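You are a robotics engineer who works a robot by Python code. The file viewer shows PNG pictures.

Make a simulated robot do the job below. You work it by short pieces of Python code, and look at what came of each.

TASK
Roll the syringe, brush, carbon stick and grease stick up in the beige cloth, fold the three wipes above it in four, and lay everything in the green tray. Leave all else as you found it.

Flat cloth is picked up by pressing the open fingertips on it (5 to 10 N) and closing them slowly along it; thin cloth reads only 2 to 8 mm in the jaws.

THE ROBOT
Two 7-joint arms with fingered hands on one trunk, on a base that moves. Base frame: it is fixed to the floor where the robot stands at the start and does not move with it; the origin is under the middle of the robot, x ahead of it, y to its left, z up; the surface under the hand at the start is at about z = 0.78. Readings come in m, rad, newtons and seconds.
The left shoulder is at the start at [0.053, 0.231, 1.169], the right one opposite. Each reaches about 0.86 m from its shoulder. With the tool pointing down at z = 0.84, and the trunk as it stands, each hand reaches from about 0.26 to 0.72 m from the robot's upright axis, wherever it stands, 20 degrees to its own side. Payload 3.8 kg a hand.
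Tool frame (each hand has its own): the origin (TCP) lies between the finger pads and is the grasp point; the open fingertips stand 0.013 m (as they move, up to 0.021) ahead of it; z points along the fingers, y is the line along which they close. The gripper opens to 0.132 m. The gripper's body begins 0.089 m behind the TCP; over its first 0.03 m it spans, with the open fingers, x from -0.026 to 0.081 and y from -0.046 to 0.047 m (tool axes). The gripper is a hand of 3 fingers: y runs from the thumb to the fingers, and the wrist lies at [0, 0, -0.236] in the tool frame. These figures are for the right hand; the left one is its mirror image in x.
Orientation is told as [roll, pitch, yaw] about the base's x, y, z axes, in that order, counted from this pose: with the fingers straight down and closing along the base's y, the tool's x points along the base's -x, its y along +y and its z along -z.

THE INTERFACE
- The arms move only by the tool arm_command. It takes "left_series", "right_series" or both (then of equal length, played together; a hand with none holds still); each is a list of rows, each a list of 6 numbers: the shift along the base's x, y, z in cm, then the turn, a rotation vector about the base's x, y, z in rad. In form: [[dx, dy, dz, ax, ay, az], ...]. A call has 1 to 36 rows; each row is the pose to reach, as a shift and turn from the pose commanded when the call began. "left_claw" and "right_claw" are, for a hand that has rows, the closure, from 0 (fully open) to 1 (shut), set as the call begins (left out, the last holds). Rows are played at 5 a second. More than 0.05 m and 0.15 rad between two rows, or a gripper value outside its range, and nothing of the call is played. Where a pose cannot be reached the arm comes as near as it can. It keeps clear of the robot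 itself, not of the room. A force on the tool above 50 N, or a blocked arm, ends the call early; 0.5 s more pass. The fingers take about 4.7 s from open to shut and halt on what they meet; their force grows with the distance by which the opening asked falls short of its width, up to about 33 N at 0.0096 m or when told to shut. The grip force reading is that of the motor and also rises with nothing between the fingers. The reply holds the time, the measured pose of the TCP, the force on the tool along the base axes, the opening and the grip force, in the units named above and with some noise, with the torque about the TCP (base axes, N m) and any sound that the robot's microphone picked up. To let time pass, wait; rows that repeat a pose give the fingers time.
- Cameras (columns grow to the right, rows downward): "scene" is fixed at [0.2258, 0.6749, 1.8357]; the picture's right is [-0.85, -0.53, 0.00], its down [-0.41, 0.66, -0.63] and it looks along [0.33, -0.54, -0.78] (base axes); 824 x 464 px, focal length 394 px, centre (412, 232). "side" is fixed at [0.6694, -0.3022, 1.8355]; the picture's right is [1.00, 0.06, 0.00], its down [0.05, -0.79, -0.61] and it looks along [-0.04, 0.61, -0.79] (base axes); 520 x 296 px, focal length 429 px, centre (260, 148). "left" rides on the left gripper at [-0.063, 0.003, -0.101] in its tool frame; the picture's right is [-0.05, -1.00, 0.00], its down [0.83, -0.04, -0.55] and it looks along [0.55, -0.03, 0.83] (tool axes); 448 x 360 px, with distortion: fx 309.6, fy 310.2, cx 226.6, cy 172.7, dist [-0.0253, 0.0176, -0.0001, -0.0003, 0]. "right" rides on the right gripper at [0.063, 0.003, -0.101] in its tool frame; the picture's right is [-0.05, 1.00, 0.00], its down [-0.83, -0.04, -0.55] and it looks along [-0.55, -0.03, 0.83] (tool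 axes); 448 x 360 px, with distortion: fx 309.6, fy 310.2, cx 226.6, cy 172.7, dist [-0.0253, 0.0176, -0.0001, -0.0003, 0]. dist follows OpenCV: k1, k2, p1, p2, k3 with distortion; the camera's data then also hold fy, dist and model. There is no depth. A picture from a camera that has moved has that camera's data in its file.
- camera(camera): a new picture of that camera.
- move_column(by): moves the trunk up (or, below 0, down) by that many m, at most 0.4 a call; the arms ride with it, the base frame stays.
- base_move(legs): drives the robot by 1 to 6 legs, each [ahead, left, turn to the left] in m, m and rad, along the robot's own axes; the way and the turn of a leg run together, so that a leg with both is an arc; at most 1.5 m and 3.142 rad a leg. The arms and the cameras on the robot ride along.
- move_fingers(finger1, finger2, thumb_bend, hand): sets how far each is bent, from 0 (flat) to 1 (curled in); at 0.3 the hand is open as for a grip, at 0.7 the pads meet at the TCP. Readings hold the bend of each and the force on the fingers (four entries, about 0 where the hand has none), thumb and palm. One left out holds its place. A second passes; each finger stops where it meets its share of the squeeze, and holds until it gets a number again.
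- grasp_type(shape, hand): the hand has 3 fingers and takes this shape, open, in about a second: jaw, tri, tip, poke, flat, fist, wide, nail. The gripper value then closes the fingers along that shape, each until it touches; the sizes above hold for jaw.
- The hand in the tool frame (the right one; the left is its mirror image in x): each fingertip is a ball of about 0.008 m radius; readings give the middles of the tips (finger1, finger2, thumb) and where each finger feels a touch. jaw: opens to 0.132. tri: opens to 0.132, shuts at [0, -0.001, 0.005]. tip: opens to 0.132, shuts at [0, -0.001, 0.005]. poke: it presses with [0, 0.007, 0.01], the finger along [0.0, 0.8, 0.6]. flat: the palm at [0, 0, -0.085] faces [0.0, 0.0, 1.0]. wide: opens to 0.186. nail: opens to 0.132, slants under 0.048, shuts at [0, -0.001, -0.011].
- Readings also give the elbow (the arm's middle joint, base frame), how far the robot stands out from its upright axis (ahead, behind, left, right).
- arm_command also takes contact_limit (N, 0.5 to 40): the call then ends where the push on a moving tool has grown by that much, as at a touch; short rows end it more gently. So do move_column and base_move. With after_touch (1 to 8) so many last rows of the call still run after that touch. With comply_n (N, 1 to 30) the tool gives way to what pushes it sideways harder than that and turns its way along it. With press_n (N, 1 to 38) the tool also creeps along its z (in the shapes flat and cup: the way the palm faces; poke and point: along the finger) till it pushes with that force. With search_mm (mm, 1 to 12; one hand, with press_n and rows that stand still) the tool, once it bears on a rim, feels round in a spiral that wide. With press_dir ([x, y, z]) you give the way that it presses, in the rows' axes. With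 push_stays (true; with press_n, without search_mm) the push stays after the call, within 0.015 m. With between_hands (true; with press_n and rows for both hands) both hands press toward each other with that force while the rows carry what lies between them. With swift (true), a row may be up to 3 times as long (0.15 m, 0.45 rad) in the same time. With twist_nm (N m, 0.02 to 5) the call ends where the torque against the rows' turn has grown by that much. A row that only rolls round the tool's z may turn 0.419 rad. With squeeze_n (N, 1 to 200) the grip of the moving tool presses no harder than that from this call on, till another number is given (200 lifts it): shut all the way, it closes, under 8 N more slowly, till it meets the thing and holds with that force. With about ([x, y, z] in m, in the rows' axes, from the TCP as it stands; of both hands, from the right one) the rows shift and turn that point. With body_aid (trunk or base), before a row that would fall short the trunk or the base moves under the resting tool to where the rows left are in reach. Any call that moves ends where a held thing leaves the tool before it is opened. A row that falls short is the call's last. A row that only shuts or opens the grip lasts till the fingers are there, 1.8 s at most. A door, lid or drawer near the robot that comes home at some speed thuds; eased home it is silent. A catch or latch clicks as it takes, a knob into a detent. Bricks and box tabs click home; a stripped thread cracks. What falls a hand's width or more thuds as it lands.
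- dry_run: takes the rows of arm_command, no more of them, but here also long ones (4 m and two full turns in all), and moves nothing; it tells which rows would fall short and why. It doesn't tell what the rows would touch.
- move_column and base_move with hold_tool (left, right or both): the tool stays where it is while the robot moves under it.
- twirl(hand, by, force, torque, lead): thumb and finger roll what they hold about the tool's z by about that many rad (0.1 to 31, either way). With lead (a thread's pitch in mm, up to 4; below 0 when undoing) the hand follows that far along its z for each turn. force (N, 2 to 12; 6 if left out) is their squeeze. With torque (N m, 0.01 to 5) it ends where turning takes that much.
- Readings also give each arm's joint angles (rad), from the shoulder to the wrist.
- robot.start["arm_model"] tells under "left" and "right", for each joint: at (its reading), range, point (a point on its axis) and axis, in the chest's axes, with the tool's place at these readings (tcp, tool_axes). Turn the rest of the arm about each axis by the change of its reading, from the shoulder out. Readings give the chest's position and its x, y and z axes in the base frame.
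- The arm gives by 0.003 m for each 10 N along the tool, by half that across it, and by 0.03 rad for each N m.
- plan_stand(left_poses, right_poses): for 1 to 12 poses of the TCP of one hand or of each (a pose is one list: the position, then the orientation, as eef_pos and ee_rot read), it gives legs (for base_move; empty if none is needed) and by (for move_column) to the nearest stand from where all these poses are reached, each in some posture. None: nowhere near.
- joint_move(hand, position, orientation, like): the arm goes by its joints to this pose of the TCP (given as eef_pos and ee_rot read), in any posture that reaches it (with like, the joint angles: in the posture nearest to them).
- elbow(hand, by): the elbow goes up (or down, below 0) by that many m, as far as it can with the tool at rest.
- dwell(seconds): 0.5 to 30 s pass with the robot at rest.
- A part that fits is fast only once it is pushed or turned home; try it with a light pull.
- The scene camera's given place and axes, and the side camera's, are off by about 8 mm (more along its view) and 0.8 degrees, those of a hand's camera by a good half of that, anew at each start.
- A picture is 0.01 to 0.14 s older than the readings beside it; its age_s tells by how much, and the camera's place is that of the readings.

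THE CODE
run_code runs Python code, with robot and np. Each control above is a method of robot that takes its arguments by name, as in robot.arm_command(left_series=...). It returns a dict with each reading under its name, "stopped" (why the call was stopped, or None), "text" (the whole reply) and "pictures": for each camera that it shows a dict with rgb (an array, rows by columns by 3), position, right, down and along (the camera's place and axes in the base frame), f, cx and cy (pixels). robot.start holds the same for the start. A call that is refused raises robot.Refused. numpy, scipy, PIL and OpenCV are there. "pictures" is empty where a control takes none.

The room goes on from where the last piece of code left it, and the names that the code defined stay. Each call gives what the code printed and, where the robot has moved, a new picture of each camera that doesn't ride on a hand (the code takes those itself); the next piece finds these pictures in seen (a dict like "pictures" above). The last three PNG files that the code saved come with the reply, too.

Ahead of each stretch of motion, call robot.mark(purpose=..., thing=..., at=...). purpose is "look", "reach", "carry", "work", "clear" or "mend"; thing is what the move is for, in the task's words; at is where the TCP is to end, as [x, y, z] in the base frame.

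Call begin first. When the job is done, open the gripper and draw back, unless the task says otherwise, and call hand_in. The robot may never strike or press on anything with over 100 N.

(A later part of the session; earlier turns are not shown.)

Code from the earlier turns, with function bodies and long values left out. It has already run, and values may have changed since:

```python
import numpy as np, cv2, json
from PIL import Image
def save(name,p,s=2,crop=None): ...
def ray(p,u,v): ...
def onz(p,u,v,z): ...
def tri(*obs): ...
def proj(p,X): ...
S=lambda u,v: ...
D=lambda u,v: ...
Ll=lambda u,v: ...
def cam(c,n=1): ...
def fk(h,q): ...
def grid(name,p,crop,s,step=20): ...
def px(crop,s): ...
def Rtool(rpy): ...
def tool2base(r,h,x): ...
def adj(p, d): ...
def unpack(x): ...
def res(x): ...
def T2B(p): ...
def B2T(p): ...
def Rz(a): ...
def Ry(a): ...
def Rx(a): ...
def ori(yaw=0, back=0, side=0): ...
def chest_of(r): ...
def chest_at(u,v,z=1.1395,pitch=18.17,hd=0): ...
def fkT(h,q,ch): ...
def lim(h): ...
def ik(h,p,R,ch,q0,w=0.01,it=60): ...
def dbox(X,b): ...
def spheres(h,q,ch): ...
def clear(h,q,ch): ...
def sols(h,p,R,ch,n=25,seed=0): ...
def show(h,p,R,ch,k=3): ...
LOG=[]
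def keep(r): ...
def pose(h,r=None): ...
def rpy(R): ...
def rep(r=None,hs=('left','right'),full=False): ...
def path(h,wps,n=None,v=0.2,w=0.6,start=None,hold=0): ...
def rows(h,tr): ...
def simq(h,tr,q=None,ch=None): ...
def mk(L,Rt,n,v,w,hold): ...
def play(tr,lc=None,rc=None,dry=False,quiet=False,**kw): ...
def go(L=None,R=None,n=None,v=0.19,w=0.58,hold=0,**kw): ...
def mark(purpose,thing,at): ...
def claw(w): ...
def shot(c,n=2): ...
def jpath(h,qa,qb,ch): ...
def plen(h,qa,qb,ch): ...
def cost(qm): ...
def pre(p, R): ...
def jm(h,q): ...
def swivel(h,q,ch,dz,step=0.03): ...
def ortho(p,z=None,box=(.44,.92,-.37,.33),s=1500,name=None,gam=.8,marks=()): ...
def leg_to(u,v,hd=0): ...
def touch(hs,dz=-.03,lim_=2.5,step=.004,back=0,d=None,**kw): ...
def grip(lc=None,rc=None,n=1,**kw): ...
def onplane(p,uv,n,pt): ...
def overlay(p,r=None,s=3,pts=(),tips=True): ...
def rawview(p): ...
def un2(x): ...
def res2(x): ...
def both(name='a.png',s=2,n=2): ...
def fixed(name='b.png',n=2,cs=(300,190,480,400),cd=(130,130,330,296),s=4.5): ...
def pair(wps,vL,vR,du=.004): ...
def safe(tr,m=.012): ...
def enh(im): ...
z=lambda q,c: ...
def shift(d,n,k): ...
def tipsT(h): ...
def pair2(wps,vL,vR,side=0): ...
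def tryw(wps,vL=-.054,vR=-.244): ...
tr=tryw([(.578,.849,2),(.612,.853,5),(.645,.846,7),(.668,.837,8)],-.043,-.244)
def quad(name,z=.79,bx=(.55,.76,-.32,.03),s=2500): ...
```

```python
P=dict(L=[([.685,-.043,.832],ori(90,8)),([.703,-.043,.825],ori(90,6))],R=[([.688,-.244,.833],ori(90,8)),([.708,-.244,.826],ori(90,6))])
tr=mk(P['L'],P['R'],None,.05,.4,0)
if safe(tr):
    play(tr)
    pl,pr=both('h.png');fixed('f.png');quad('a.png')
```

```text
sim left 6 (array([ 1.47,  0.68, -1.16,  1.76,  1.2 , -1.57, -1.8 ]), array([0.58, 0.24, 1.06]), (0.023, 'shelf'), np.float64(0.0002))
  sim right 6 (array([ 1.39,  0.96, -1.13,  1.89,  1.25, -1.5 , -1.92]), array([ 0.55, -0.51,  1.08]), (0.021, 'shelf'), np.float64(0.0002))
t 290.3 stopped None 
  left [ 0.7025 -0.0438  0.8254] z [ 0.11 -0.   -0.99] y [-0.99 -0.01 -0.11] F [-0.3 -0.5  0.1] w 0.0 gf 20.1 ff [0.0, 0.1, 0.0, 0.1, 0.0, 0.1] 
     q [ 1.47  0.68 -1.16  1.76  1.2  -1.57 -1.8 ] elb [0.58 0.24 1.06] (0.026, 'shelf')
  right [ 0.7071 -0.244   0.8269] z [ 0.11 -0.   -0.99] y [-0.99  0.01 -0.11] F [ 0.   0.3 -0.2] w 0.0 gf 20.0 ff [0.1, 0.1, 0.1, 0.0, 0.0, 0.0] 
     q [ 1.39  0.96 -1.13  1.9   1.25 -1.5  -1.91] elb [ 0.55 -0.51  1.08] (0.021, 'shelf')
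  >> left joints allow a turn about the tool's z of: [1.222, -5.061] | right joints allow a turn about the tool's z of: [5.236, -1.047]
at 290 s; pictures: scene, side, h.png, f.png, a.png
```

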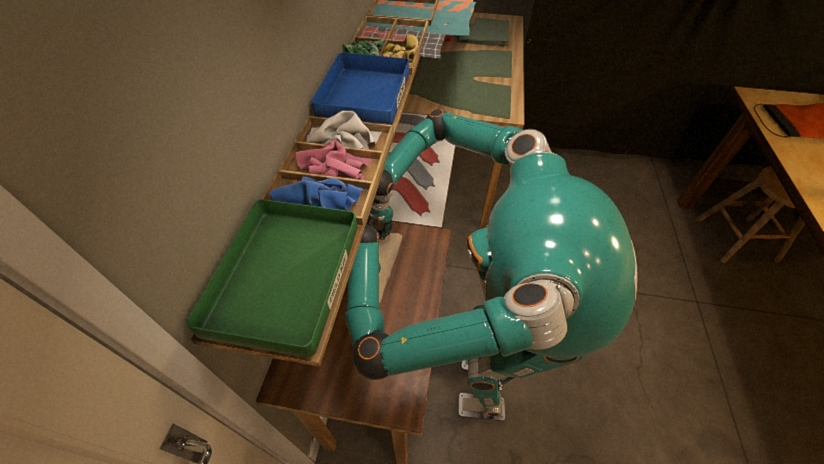

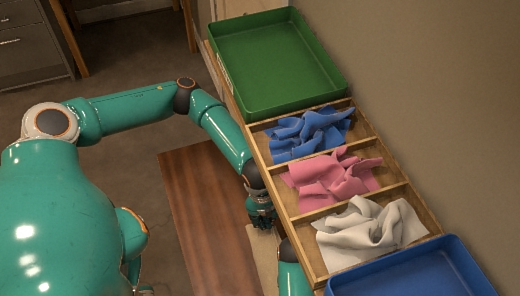

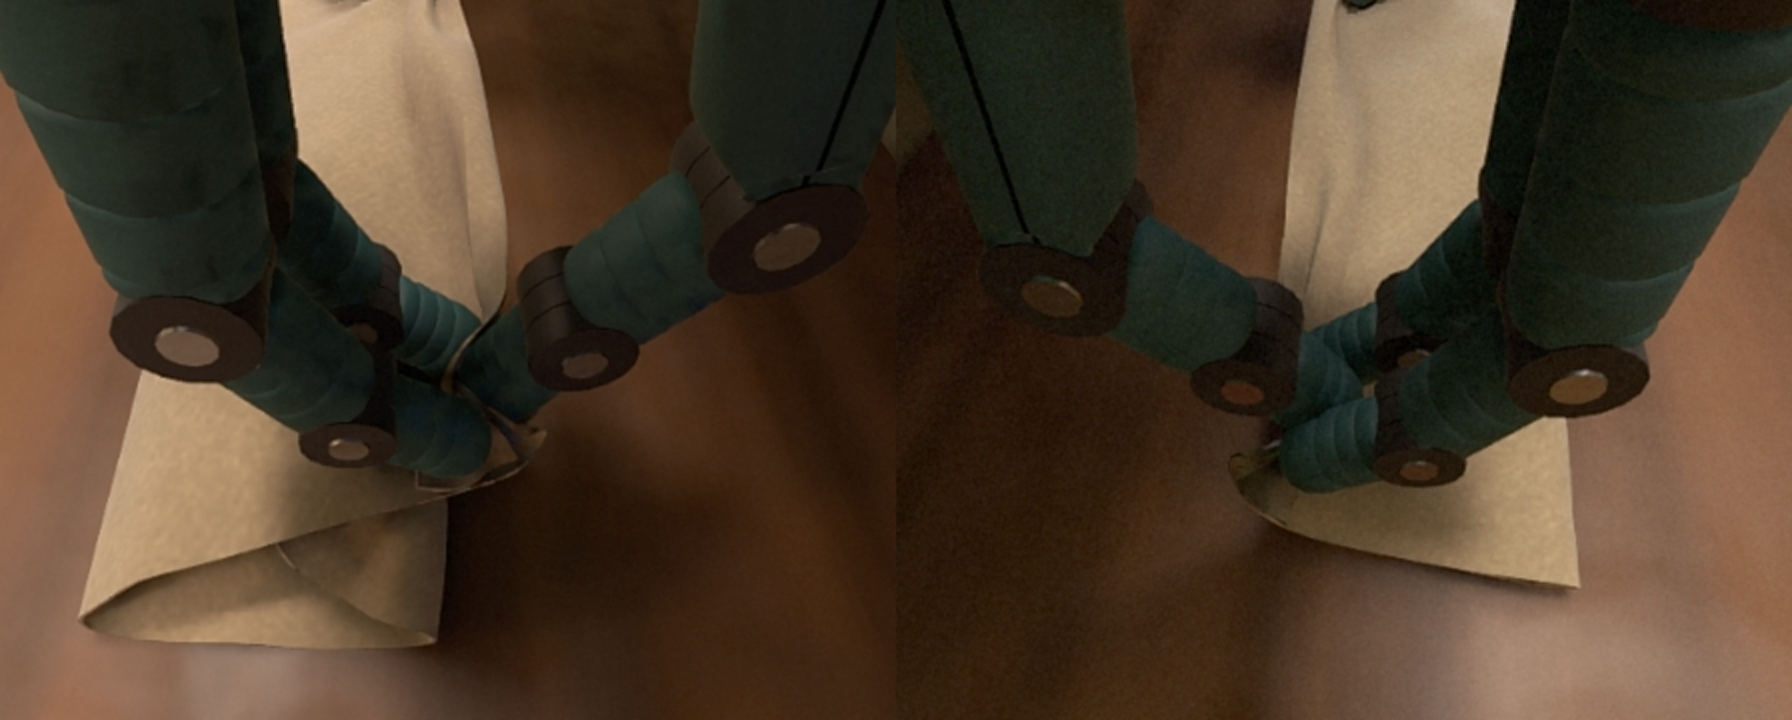

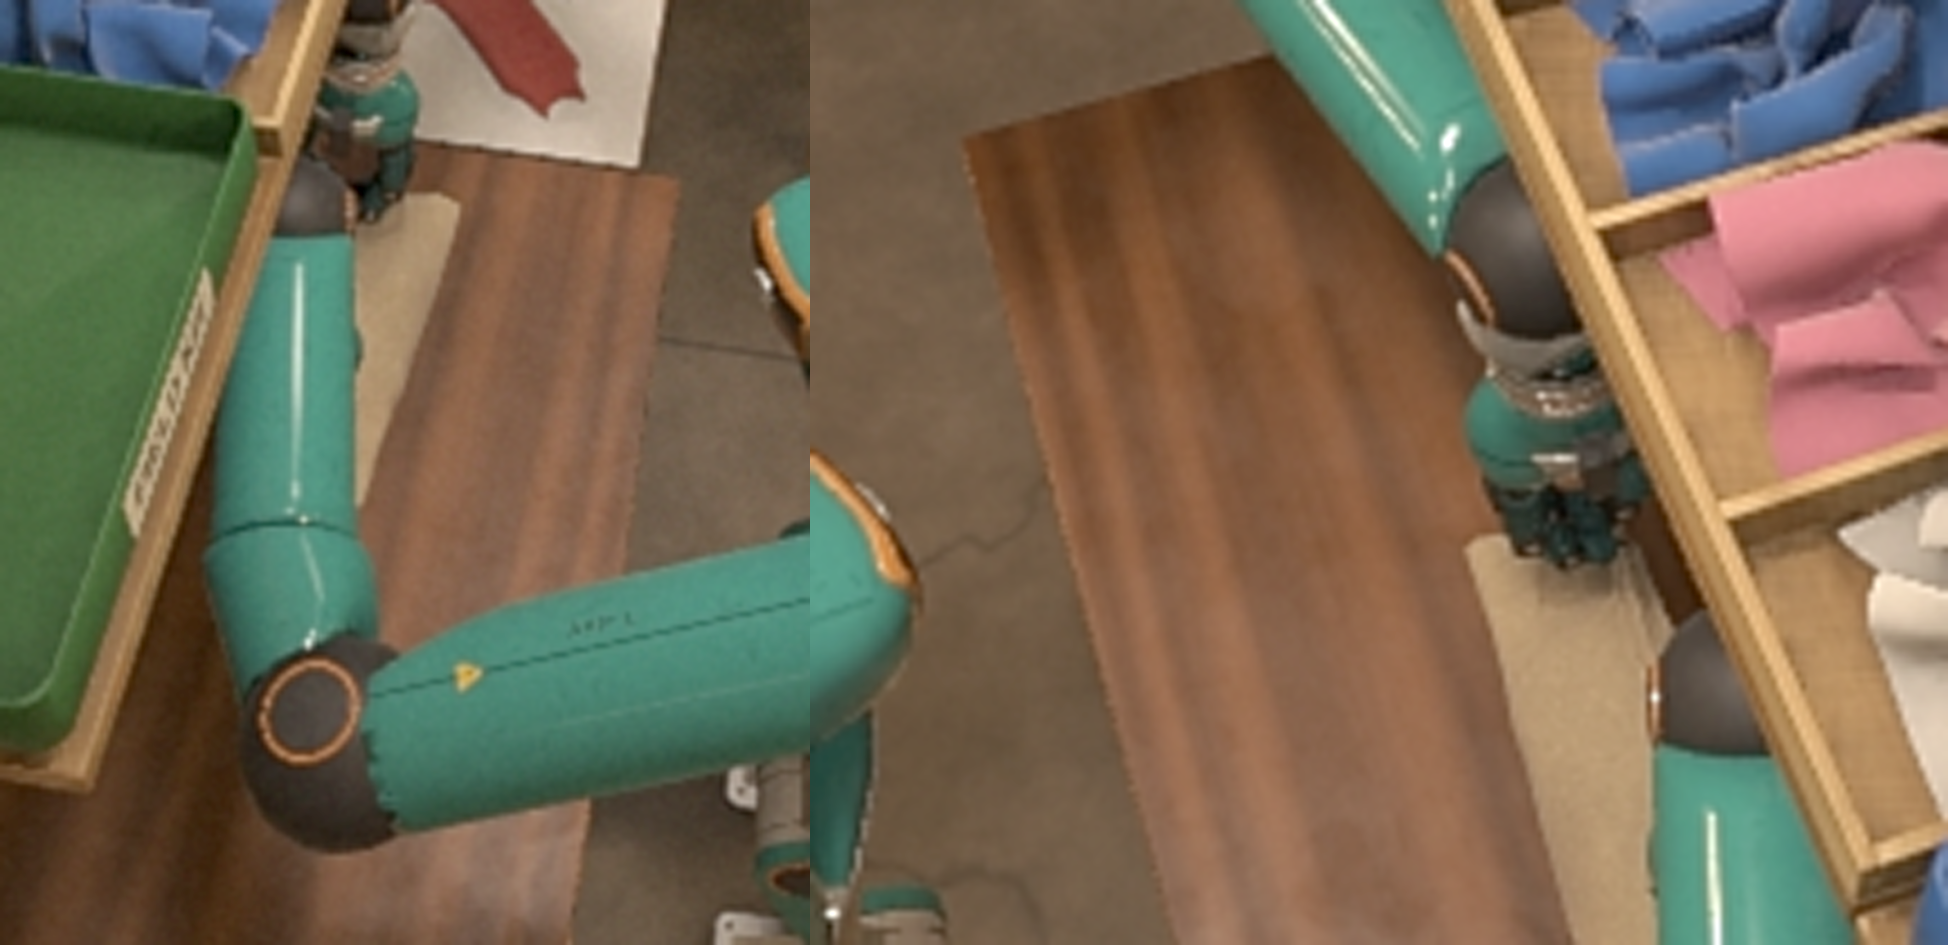

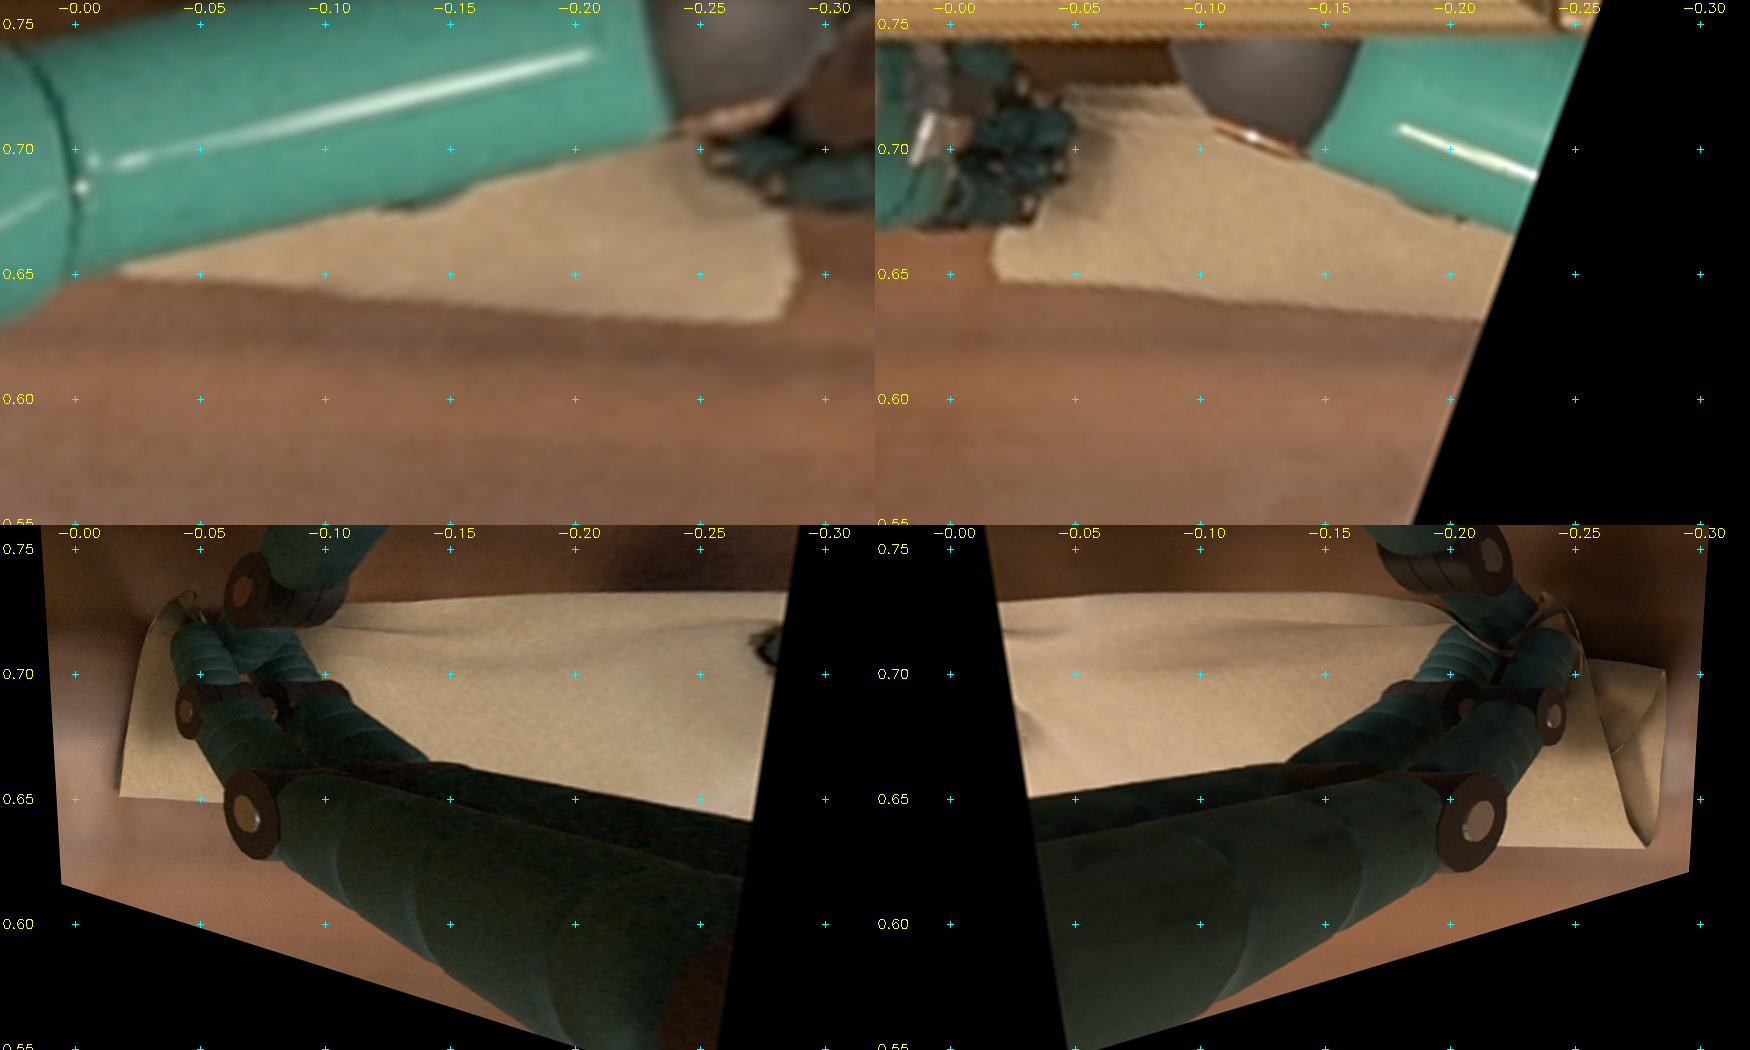

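```python
go(L=[([.716,-.043,.815],ori(90,4))],R=[([.718,-.244,.816],ori(90,4))],v=.04,quiet=True)
mark('clear','beige cloth',[.76,-.145,.81])
grip(lc=claw(.014),rc=claw(.014),n=2)
pl,pr=both('g.png',n=1)
tr=mk([([.735,-.043,.808],ori(90,4)),([.765,-.043,.806],ori(90,4))],[([.737,-.244,.808],ori(90,4)),([.767,-.244,.806],ori(90,4))],None,.06,.4,0)
if safe(tr):
    play(tr)
    pl,pr=both('h.png');fixed('f.png');quad('a.png',bx=(.58,.79,-.32,.03))
```

```text
t 293.0 stopped None 
  left [ 0.7157 -0.0426  0.8144] z [ 0.07  0.   -1.  ] y [-1.    0.   -0.07] F [-0.  -0.3  0. ] w 0.0139 gf 0.1 ff [0.0, 0.1, 0.0, 0.1, 0.1, 0.1] 
     q [ 1.47  0.66 -1.16  1.66  1.23 -1.56 -1.87] elb [0.58 0.23 1.06] (0.031, 'shelf')
  right [ 0.719  -0.2442  0.8154] z [ 0.07  0.   -1.  ] y [-1.   -0.   -0.07] F [ 0.4 -0.5  0. ] w 0.0151 gf 0.0 ff [0.1, 0.0, 0.0, 0.0, 0.0, 0.0] 
     q [ 1.39  0.93 -1.13  1.8   1.28 -1.49 -1.99] elb [ 0.56 -0.5   1.07] (0.026, 'shelf')
  >> left joints allow a turn about the tool's z of: [1.047, -5.061] | right joints allow a turn about the tool's z of: [5.236, -1.047]
  sim left 6 (array([ 1.5 ,  0.59, -1.16,  1.43,  1.24, -1.51, -2.03]), array([0.59, 0.21, 1.06]), (0.029, 'shelf'), np.float64(0.0))
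  sim right 6 (array([ 1.42,  0.85, -1.14,  1.57,  1.28, -1.46, -2.12]), array([ 0.57, -0.48,  1.07]), (0.025, 'shelf'), np.float64(0.0002))
t 295.1 stopped None 
  left [ 0.7657 -0.043   0.807 ] z [ 0.07 -0.   -1.  ] y [-1.    0.   -0.07] F [ 0.1 -0.3 -0.1] w 0.0136 gf 0.2 ff [0.0, 0.0, 0.0, 0.1, 0.1, 0.0] 
     q [ 1.5   0.59 -1.16  1.42  1.24 -1.51 -2.04] elb [0.59 0.21 1.06] (0.028, 'shelf')
  right [ 0.7666 -0.2439  0.8063] z [ 0.07  0.   -1.  ] y [-1.   -0.   -0.07] F [ 0.2 -0.1  0. ] w 0.0151 gf 0.0 ff [0.0, 0.0, 0.1, 0.0, 0.0, 0.0] 
     q [ 1.42  0.85 -1.14  1.57  1.28 -1.47 -2.13] elb [ 0.57 -0.48  1.07] (0.025, 'shelf')
  >> left joints allow a turn about the tool's z of: [0.873, -5.411] | right joints allow a turn about the tool's z of: [5.411, -0.873]
at 295 s; pictures: scene, side, h.png, f.png, a.png
```

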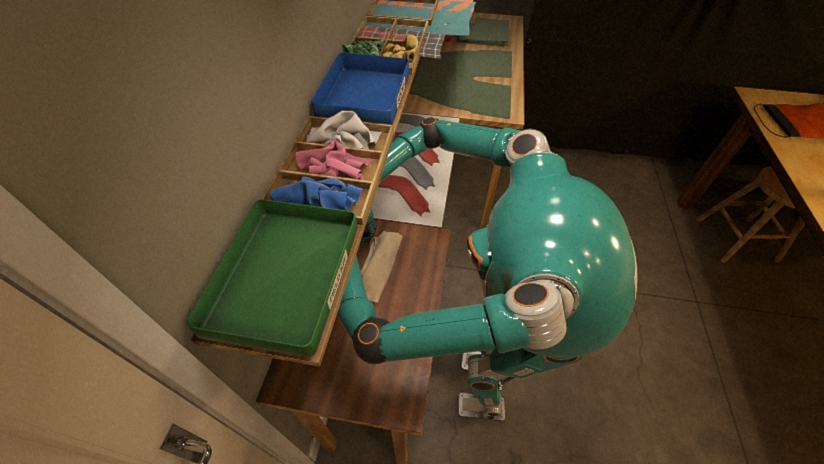

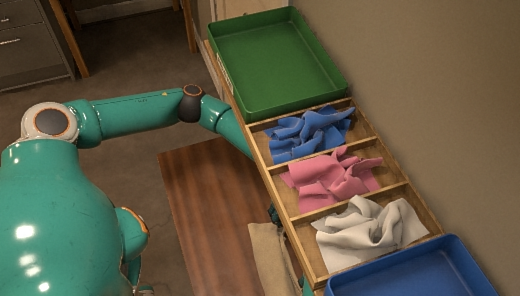

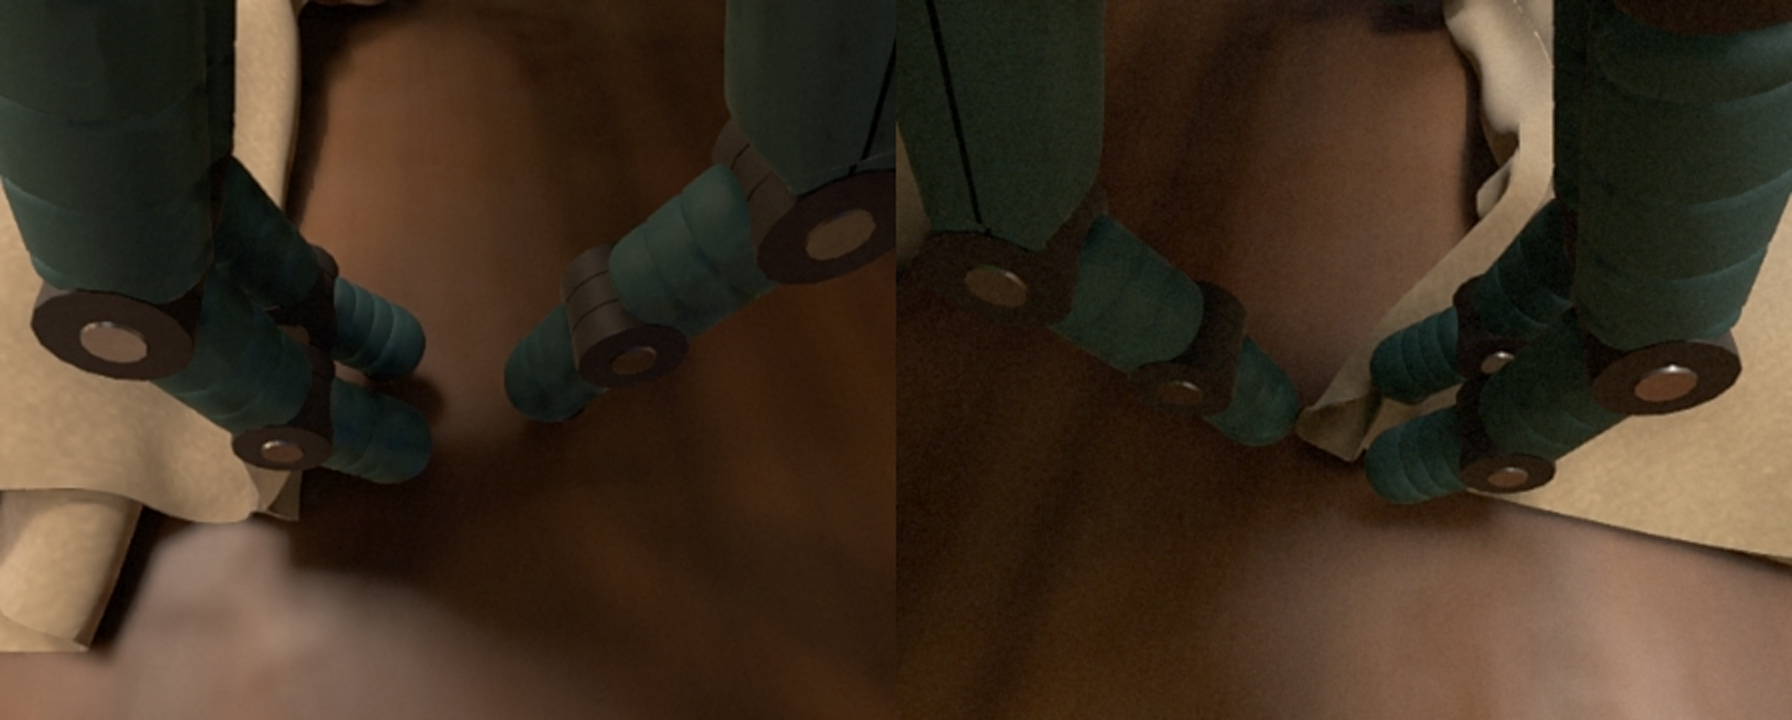

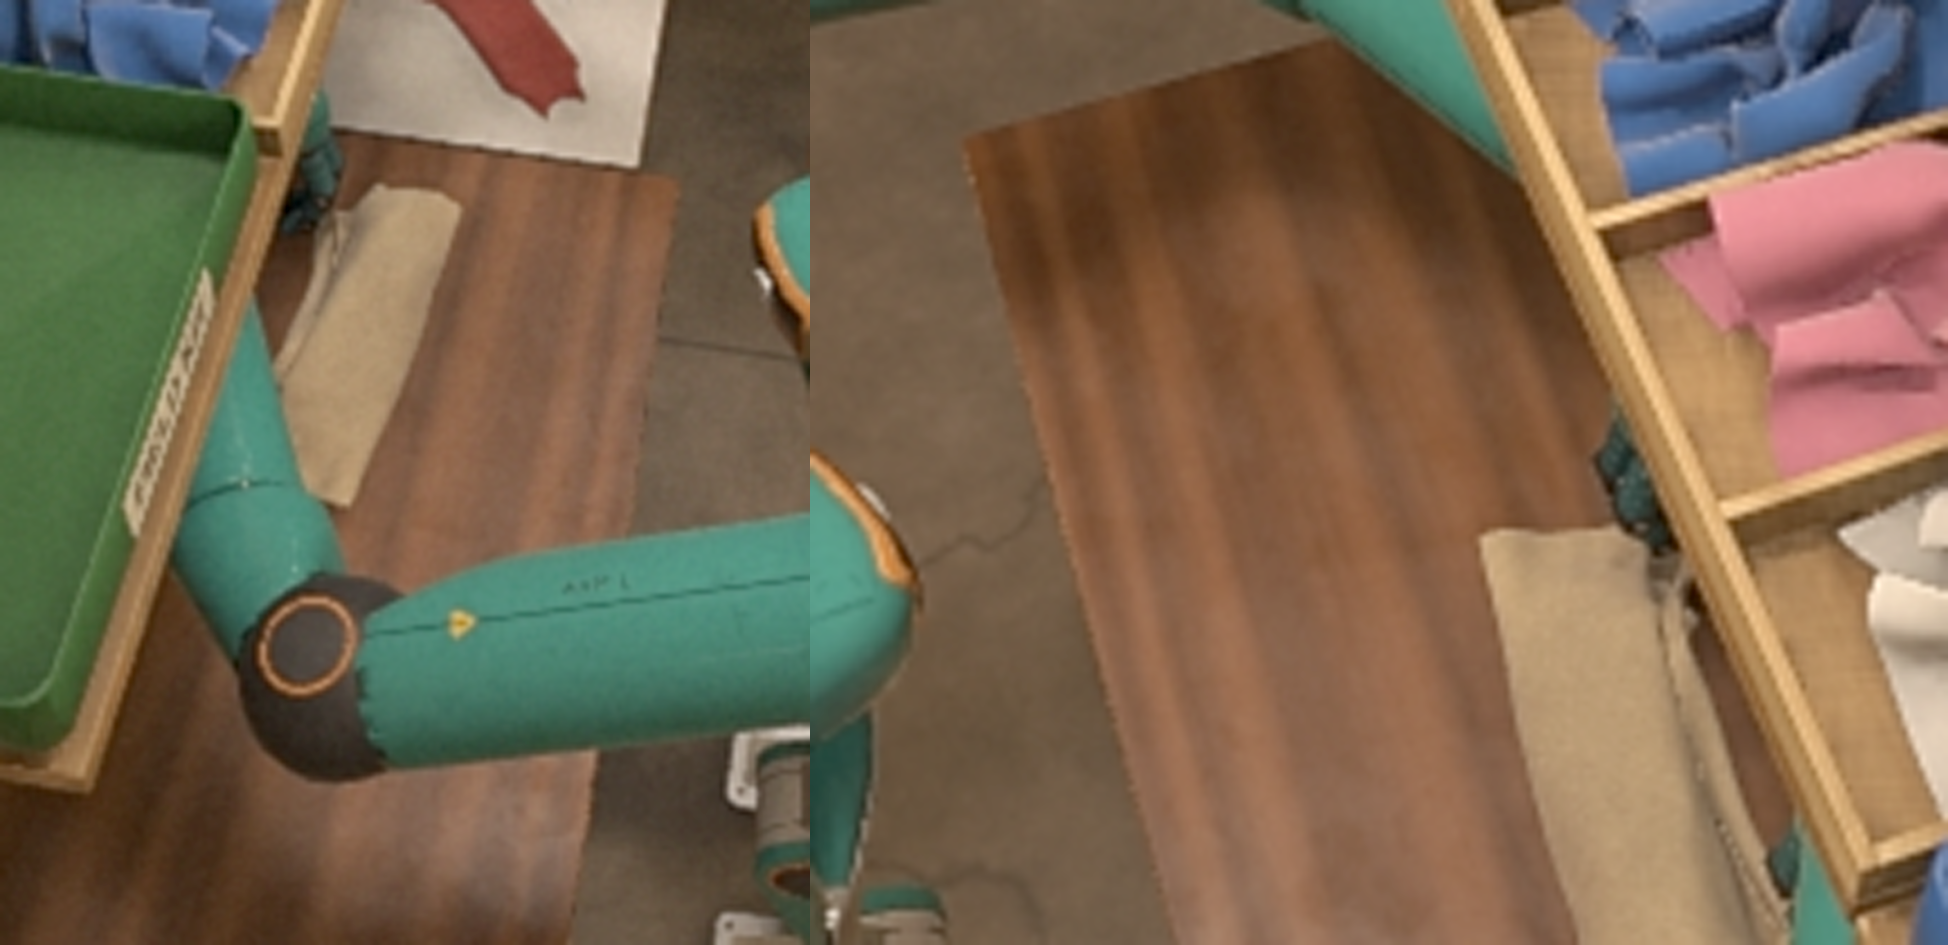

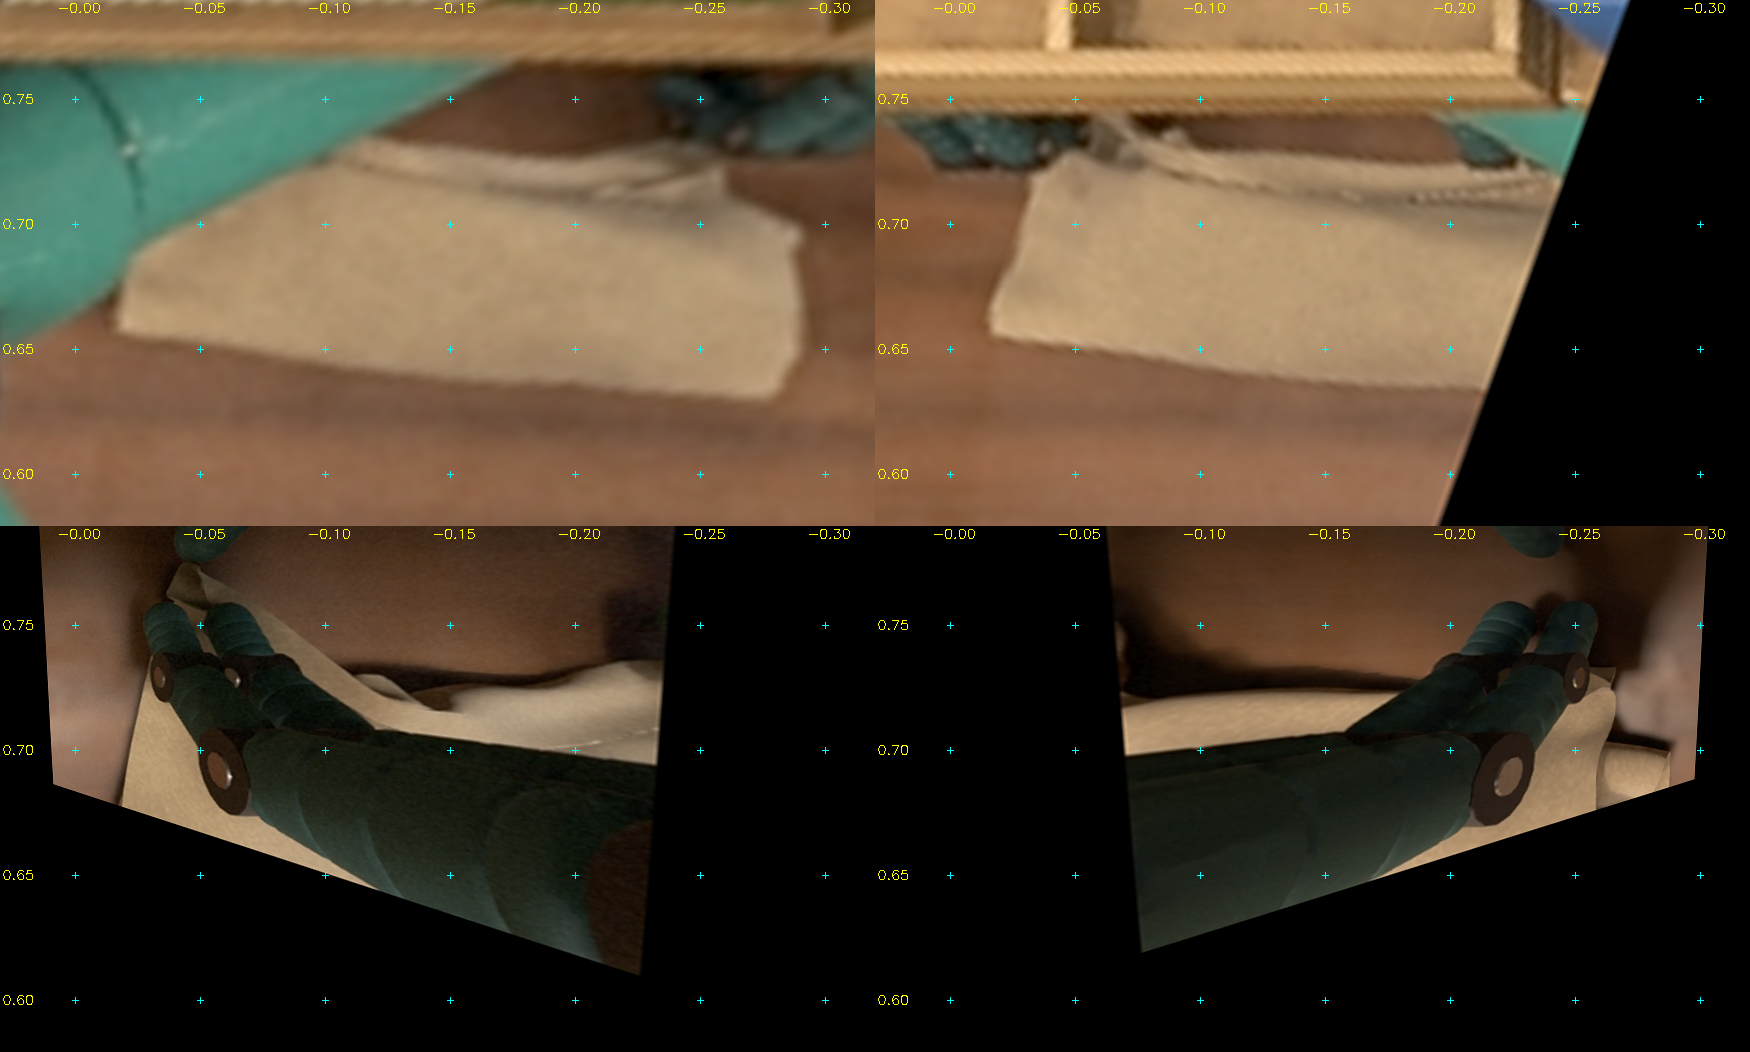

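```python
mark('clear','beige cloth',[.75,-.15,.84])
tr=mk([([.772,-.043,.818],ori(90,8)),([.76,-.055,.838],ori(90,18))],[([.765,-.246,.818],ori(90,9)),([.745,-.262,.840],ori(90,20))],None,.045,.4,0)
if safe(tr):
    play(tr,lc=claw(.05),rc=claw(.033))
    pl,pr=both('h.png');fixed('f.png');quad('a.png',bx=(.58,.79,-.32,.03))
```

```text
sim left 7 (array([ 1.52,  0.65, -1.19,  1.7 ,  1.02, -1.5 , -1.8 ]), array([0.59, 0.23, 1.07]), (0.019, 'shelf'), np.float64(0.0001))
  sim right 7 (array([ 1.36,  1.04, -1.13,  1.98,  1.03, -1.41, -1.87]), array([ 0.54, -0.53,  1.08]), (0.019, 'shelf'), np.float64(0.0001))
t 296.9 stopped None 
  left [ 0.7603 -0.0548  0.8371] z [ 0.31  0.   -0.95] y [-0.95  0.   -0.31] F [ 0.1 -0.  -0.2] w 0.049 gf 0.1 ff [0.0, 0.0, 0.0, 0.0, 0.0, 0.0] 
     q [ 1.51  0.65 -1.19  1.7   1.02 -1.5  -1.8 ] elb [0.59 0.23 1.07] (0.021, 'shelf')
  right [ 0.7449 -0.2616  0.8404] z [ 0.34 -0.01 -0.94] y [-0.94  0.01 -0.34] F [ 0.2  0.  -0.8] w 0.0331 gf 0.1 ff [0.1, 0.0, 0.2, 0.0, 0.1, 0.0] 
     q [ 1.36  1.03 -1.13  1.98  1.02 -1.42 -1.87] elb [ 0.54 -0.53  1.08] (0.023, 'shelf')
  >> left joints allow a turn about the tool's z of: [1.396, -5.934] | right joints allow a turn about the tool's z of: [5.585, -1.222]
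at 297 s; pictures: scene, side, h.png, f.png, a.png
```

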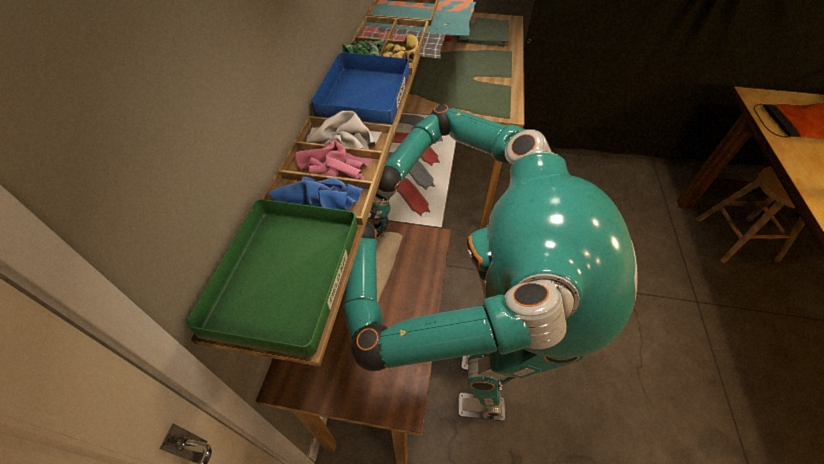

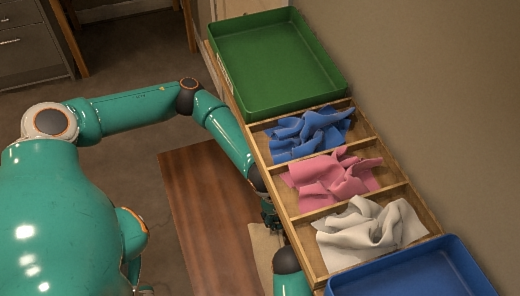

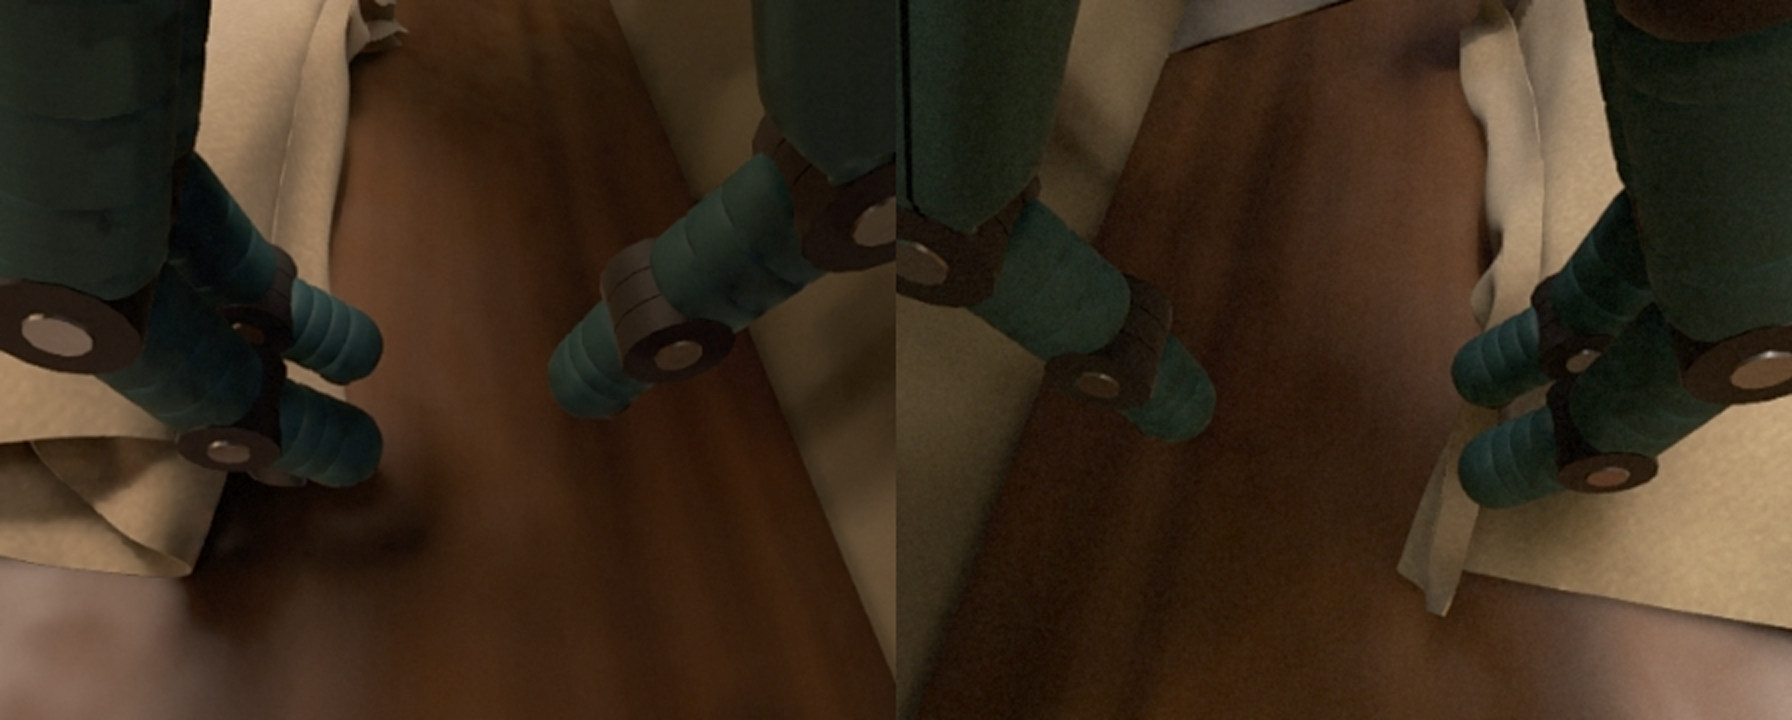

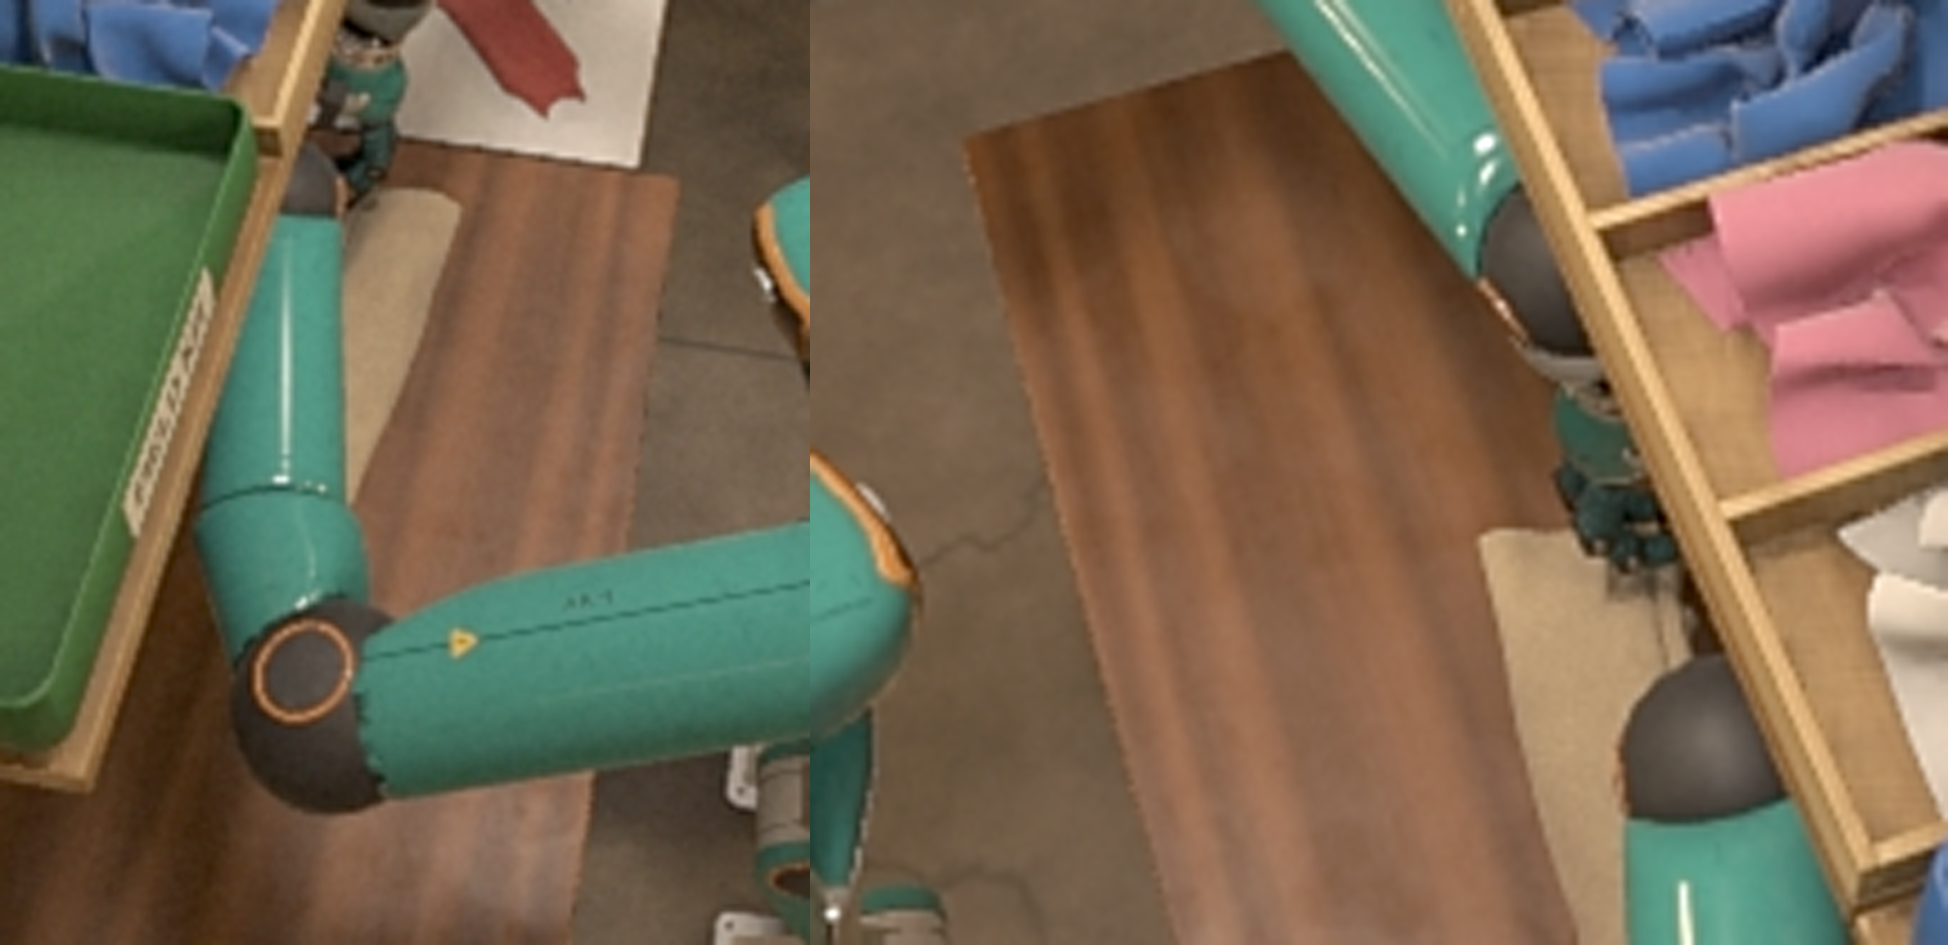

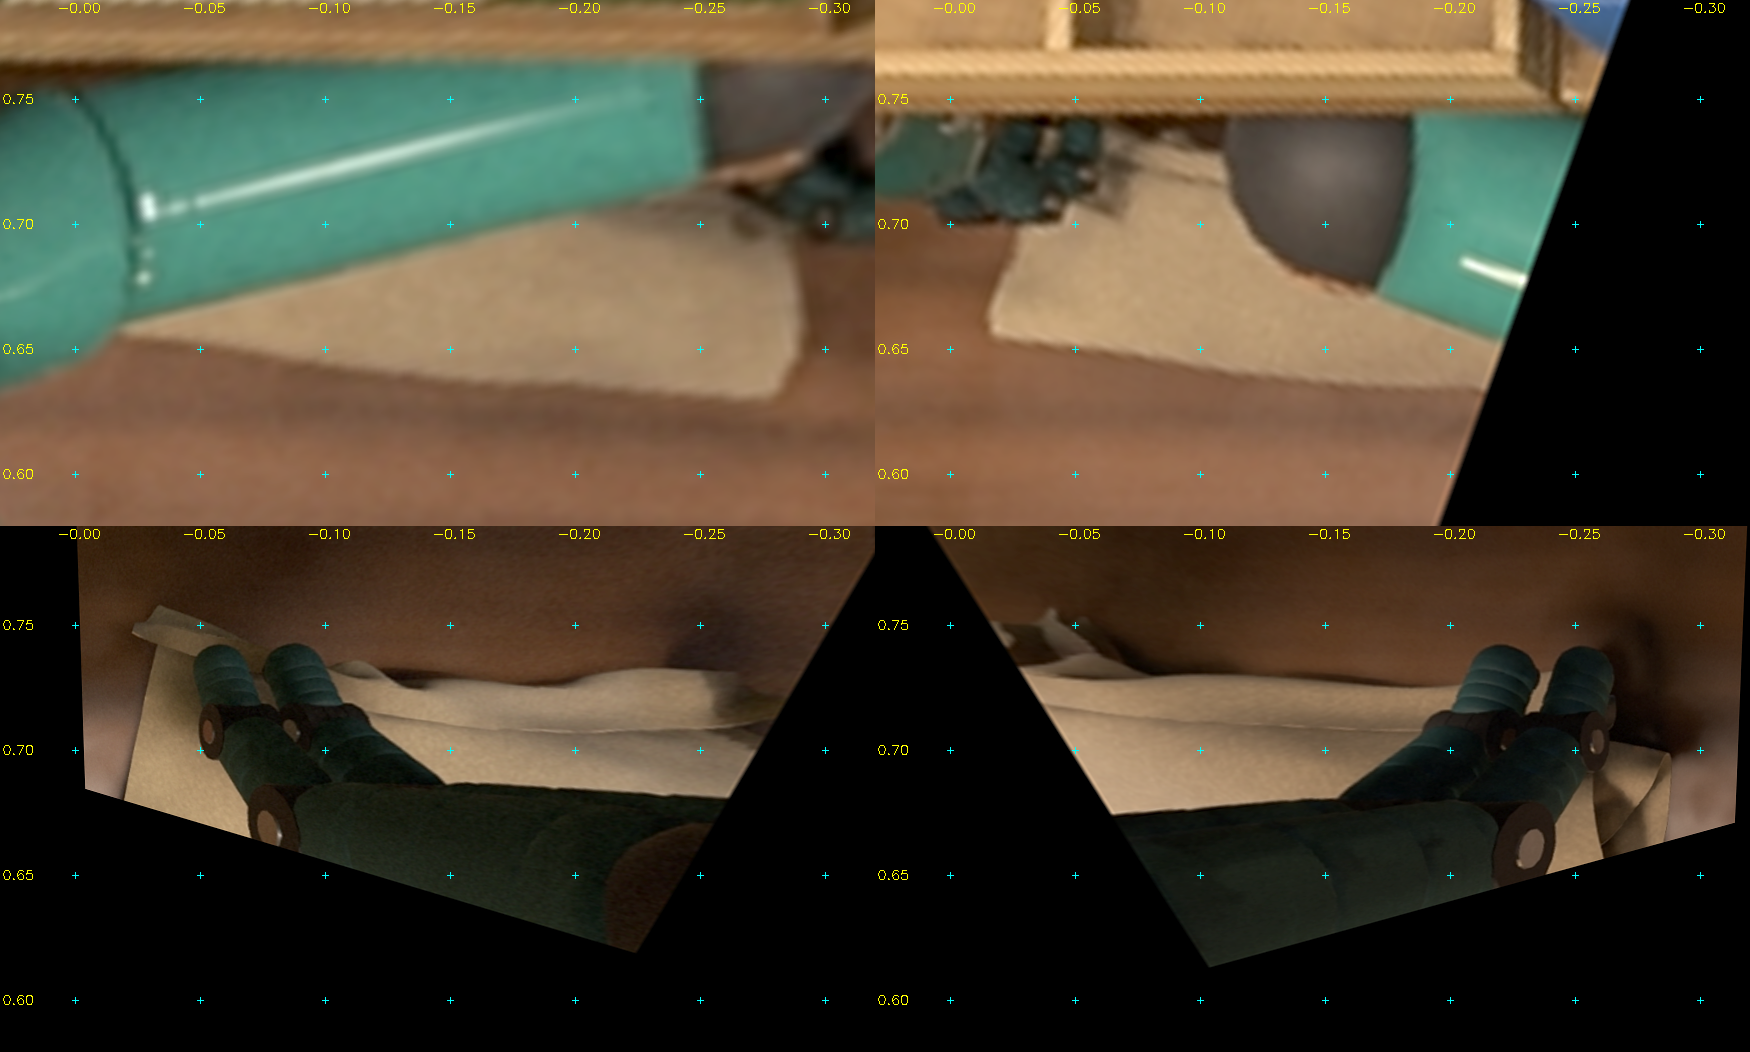

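```python
mark('reach','beige cloth roll',[.657,-.152,.80])
L=[([.735,-.085,.848],ori(89,22)),([.69,-.13,.853],ori(87,14)),([.657,-.152,.843],ori(85.5,4))]
Rr=[([.73,-.29,.848],ori(90,24)),([.705,-.32,.856],ori(90,26))]
tr=mk(L,Rr,None,.07,.4,0)
if safe(tr):
    play(tr,lc=claw(.098))
    pl,pr=both('h.png');quad('a.png',z=.80,bx=(.56,.79,-.32,.03));print(tipsT('left'))
```

```text
sim left 14 (array([ 1.56,  0.39, -1.16,  1.65,  1.22, -1.67, -1.7 ]), array([0.6 , 0.14, 1.06]), (0.012, 'shelf'), np.float64(0.0002))
  sim right 14 (array([ 1.25,  1.29, -1.09,  2.25,  0.93, -1.33, -1.8 ]), array([ 0.48, -0.59,  1.11]), (0.024, 'shelf'), np.float64(0.0001))
t 300.1 stopped None 
  left [ 0.6572 -0.1521  0.8429] z [ 0.07  0.   -1.  ] y [-0.99  0.08 -0.07] F [-0.2 -0.1 -0.3] w 0.0966 gf 0.1 ff [0.1, 0.0, 0.0, 0.0, 0.0, 0.0] 
     q [ 1.57  0.39 -1.16  1.65  1.22 -1.67 -1.7 ] elb [0.6  0.14 1.06] (0.015, 'shelf')
  right [ 0.7056 -0.3204  0.8554] z [ 0.44 -0.   -0.9 ] y [-0.9  -0.   -0.44] F [ 0.1  0.2 -1.1] w 0.0331 gf 0.1 ff [0.0, 0.1, 0.0, 0.1, 0.0, 0.0] 
     q [ 1.25  1.29 -1.09  2.25  0.92 -1.33 -1.8 ] elb [ 0.48 -0.59  1.11] (0.044, 'shelf')
  >> left joints allow a turn about the tool's z of: [1.222, -4.887] | right joints allow a turn about the tool's z of: [5.585, -1.396]
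[array([ 0.6028, -0.1355,  0.8346]), array([ 0.6003, -0.1602,  0.833 ]), array([ 0.7154, -0.1569,  0.843 ])]
at 300 s; pictures: scene, side, h.png, a.png
```

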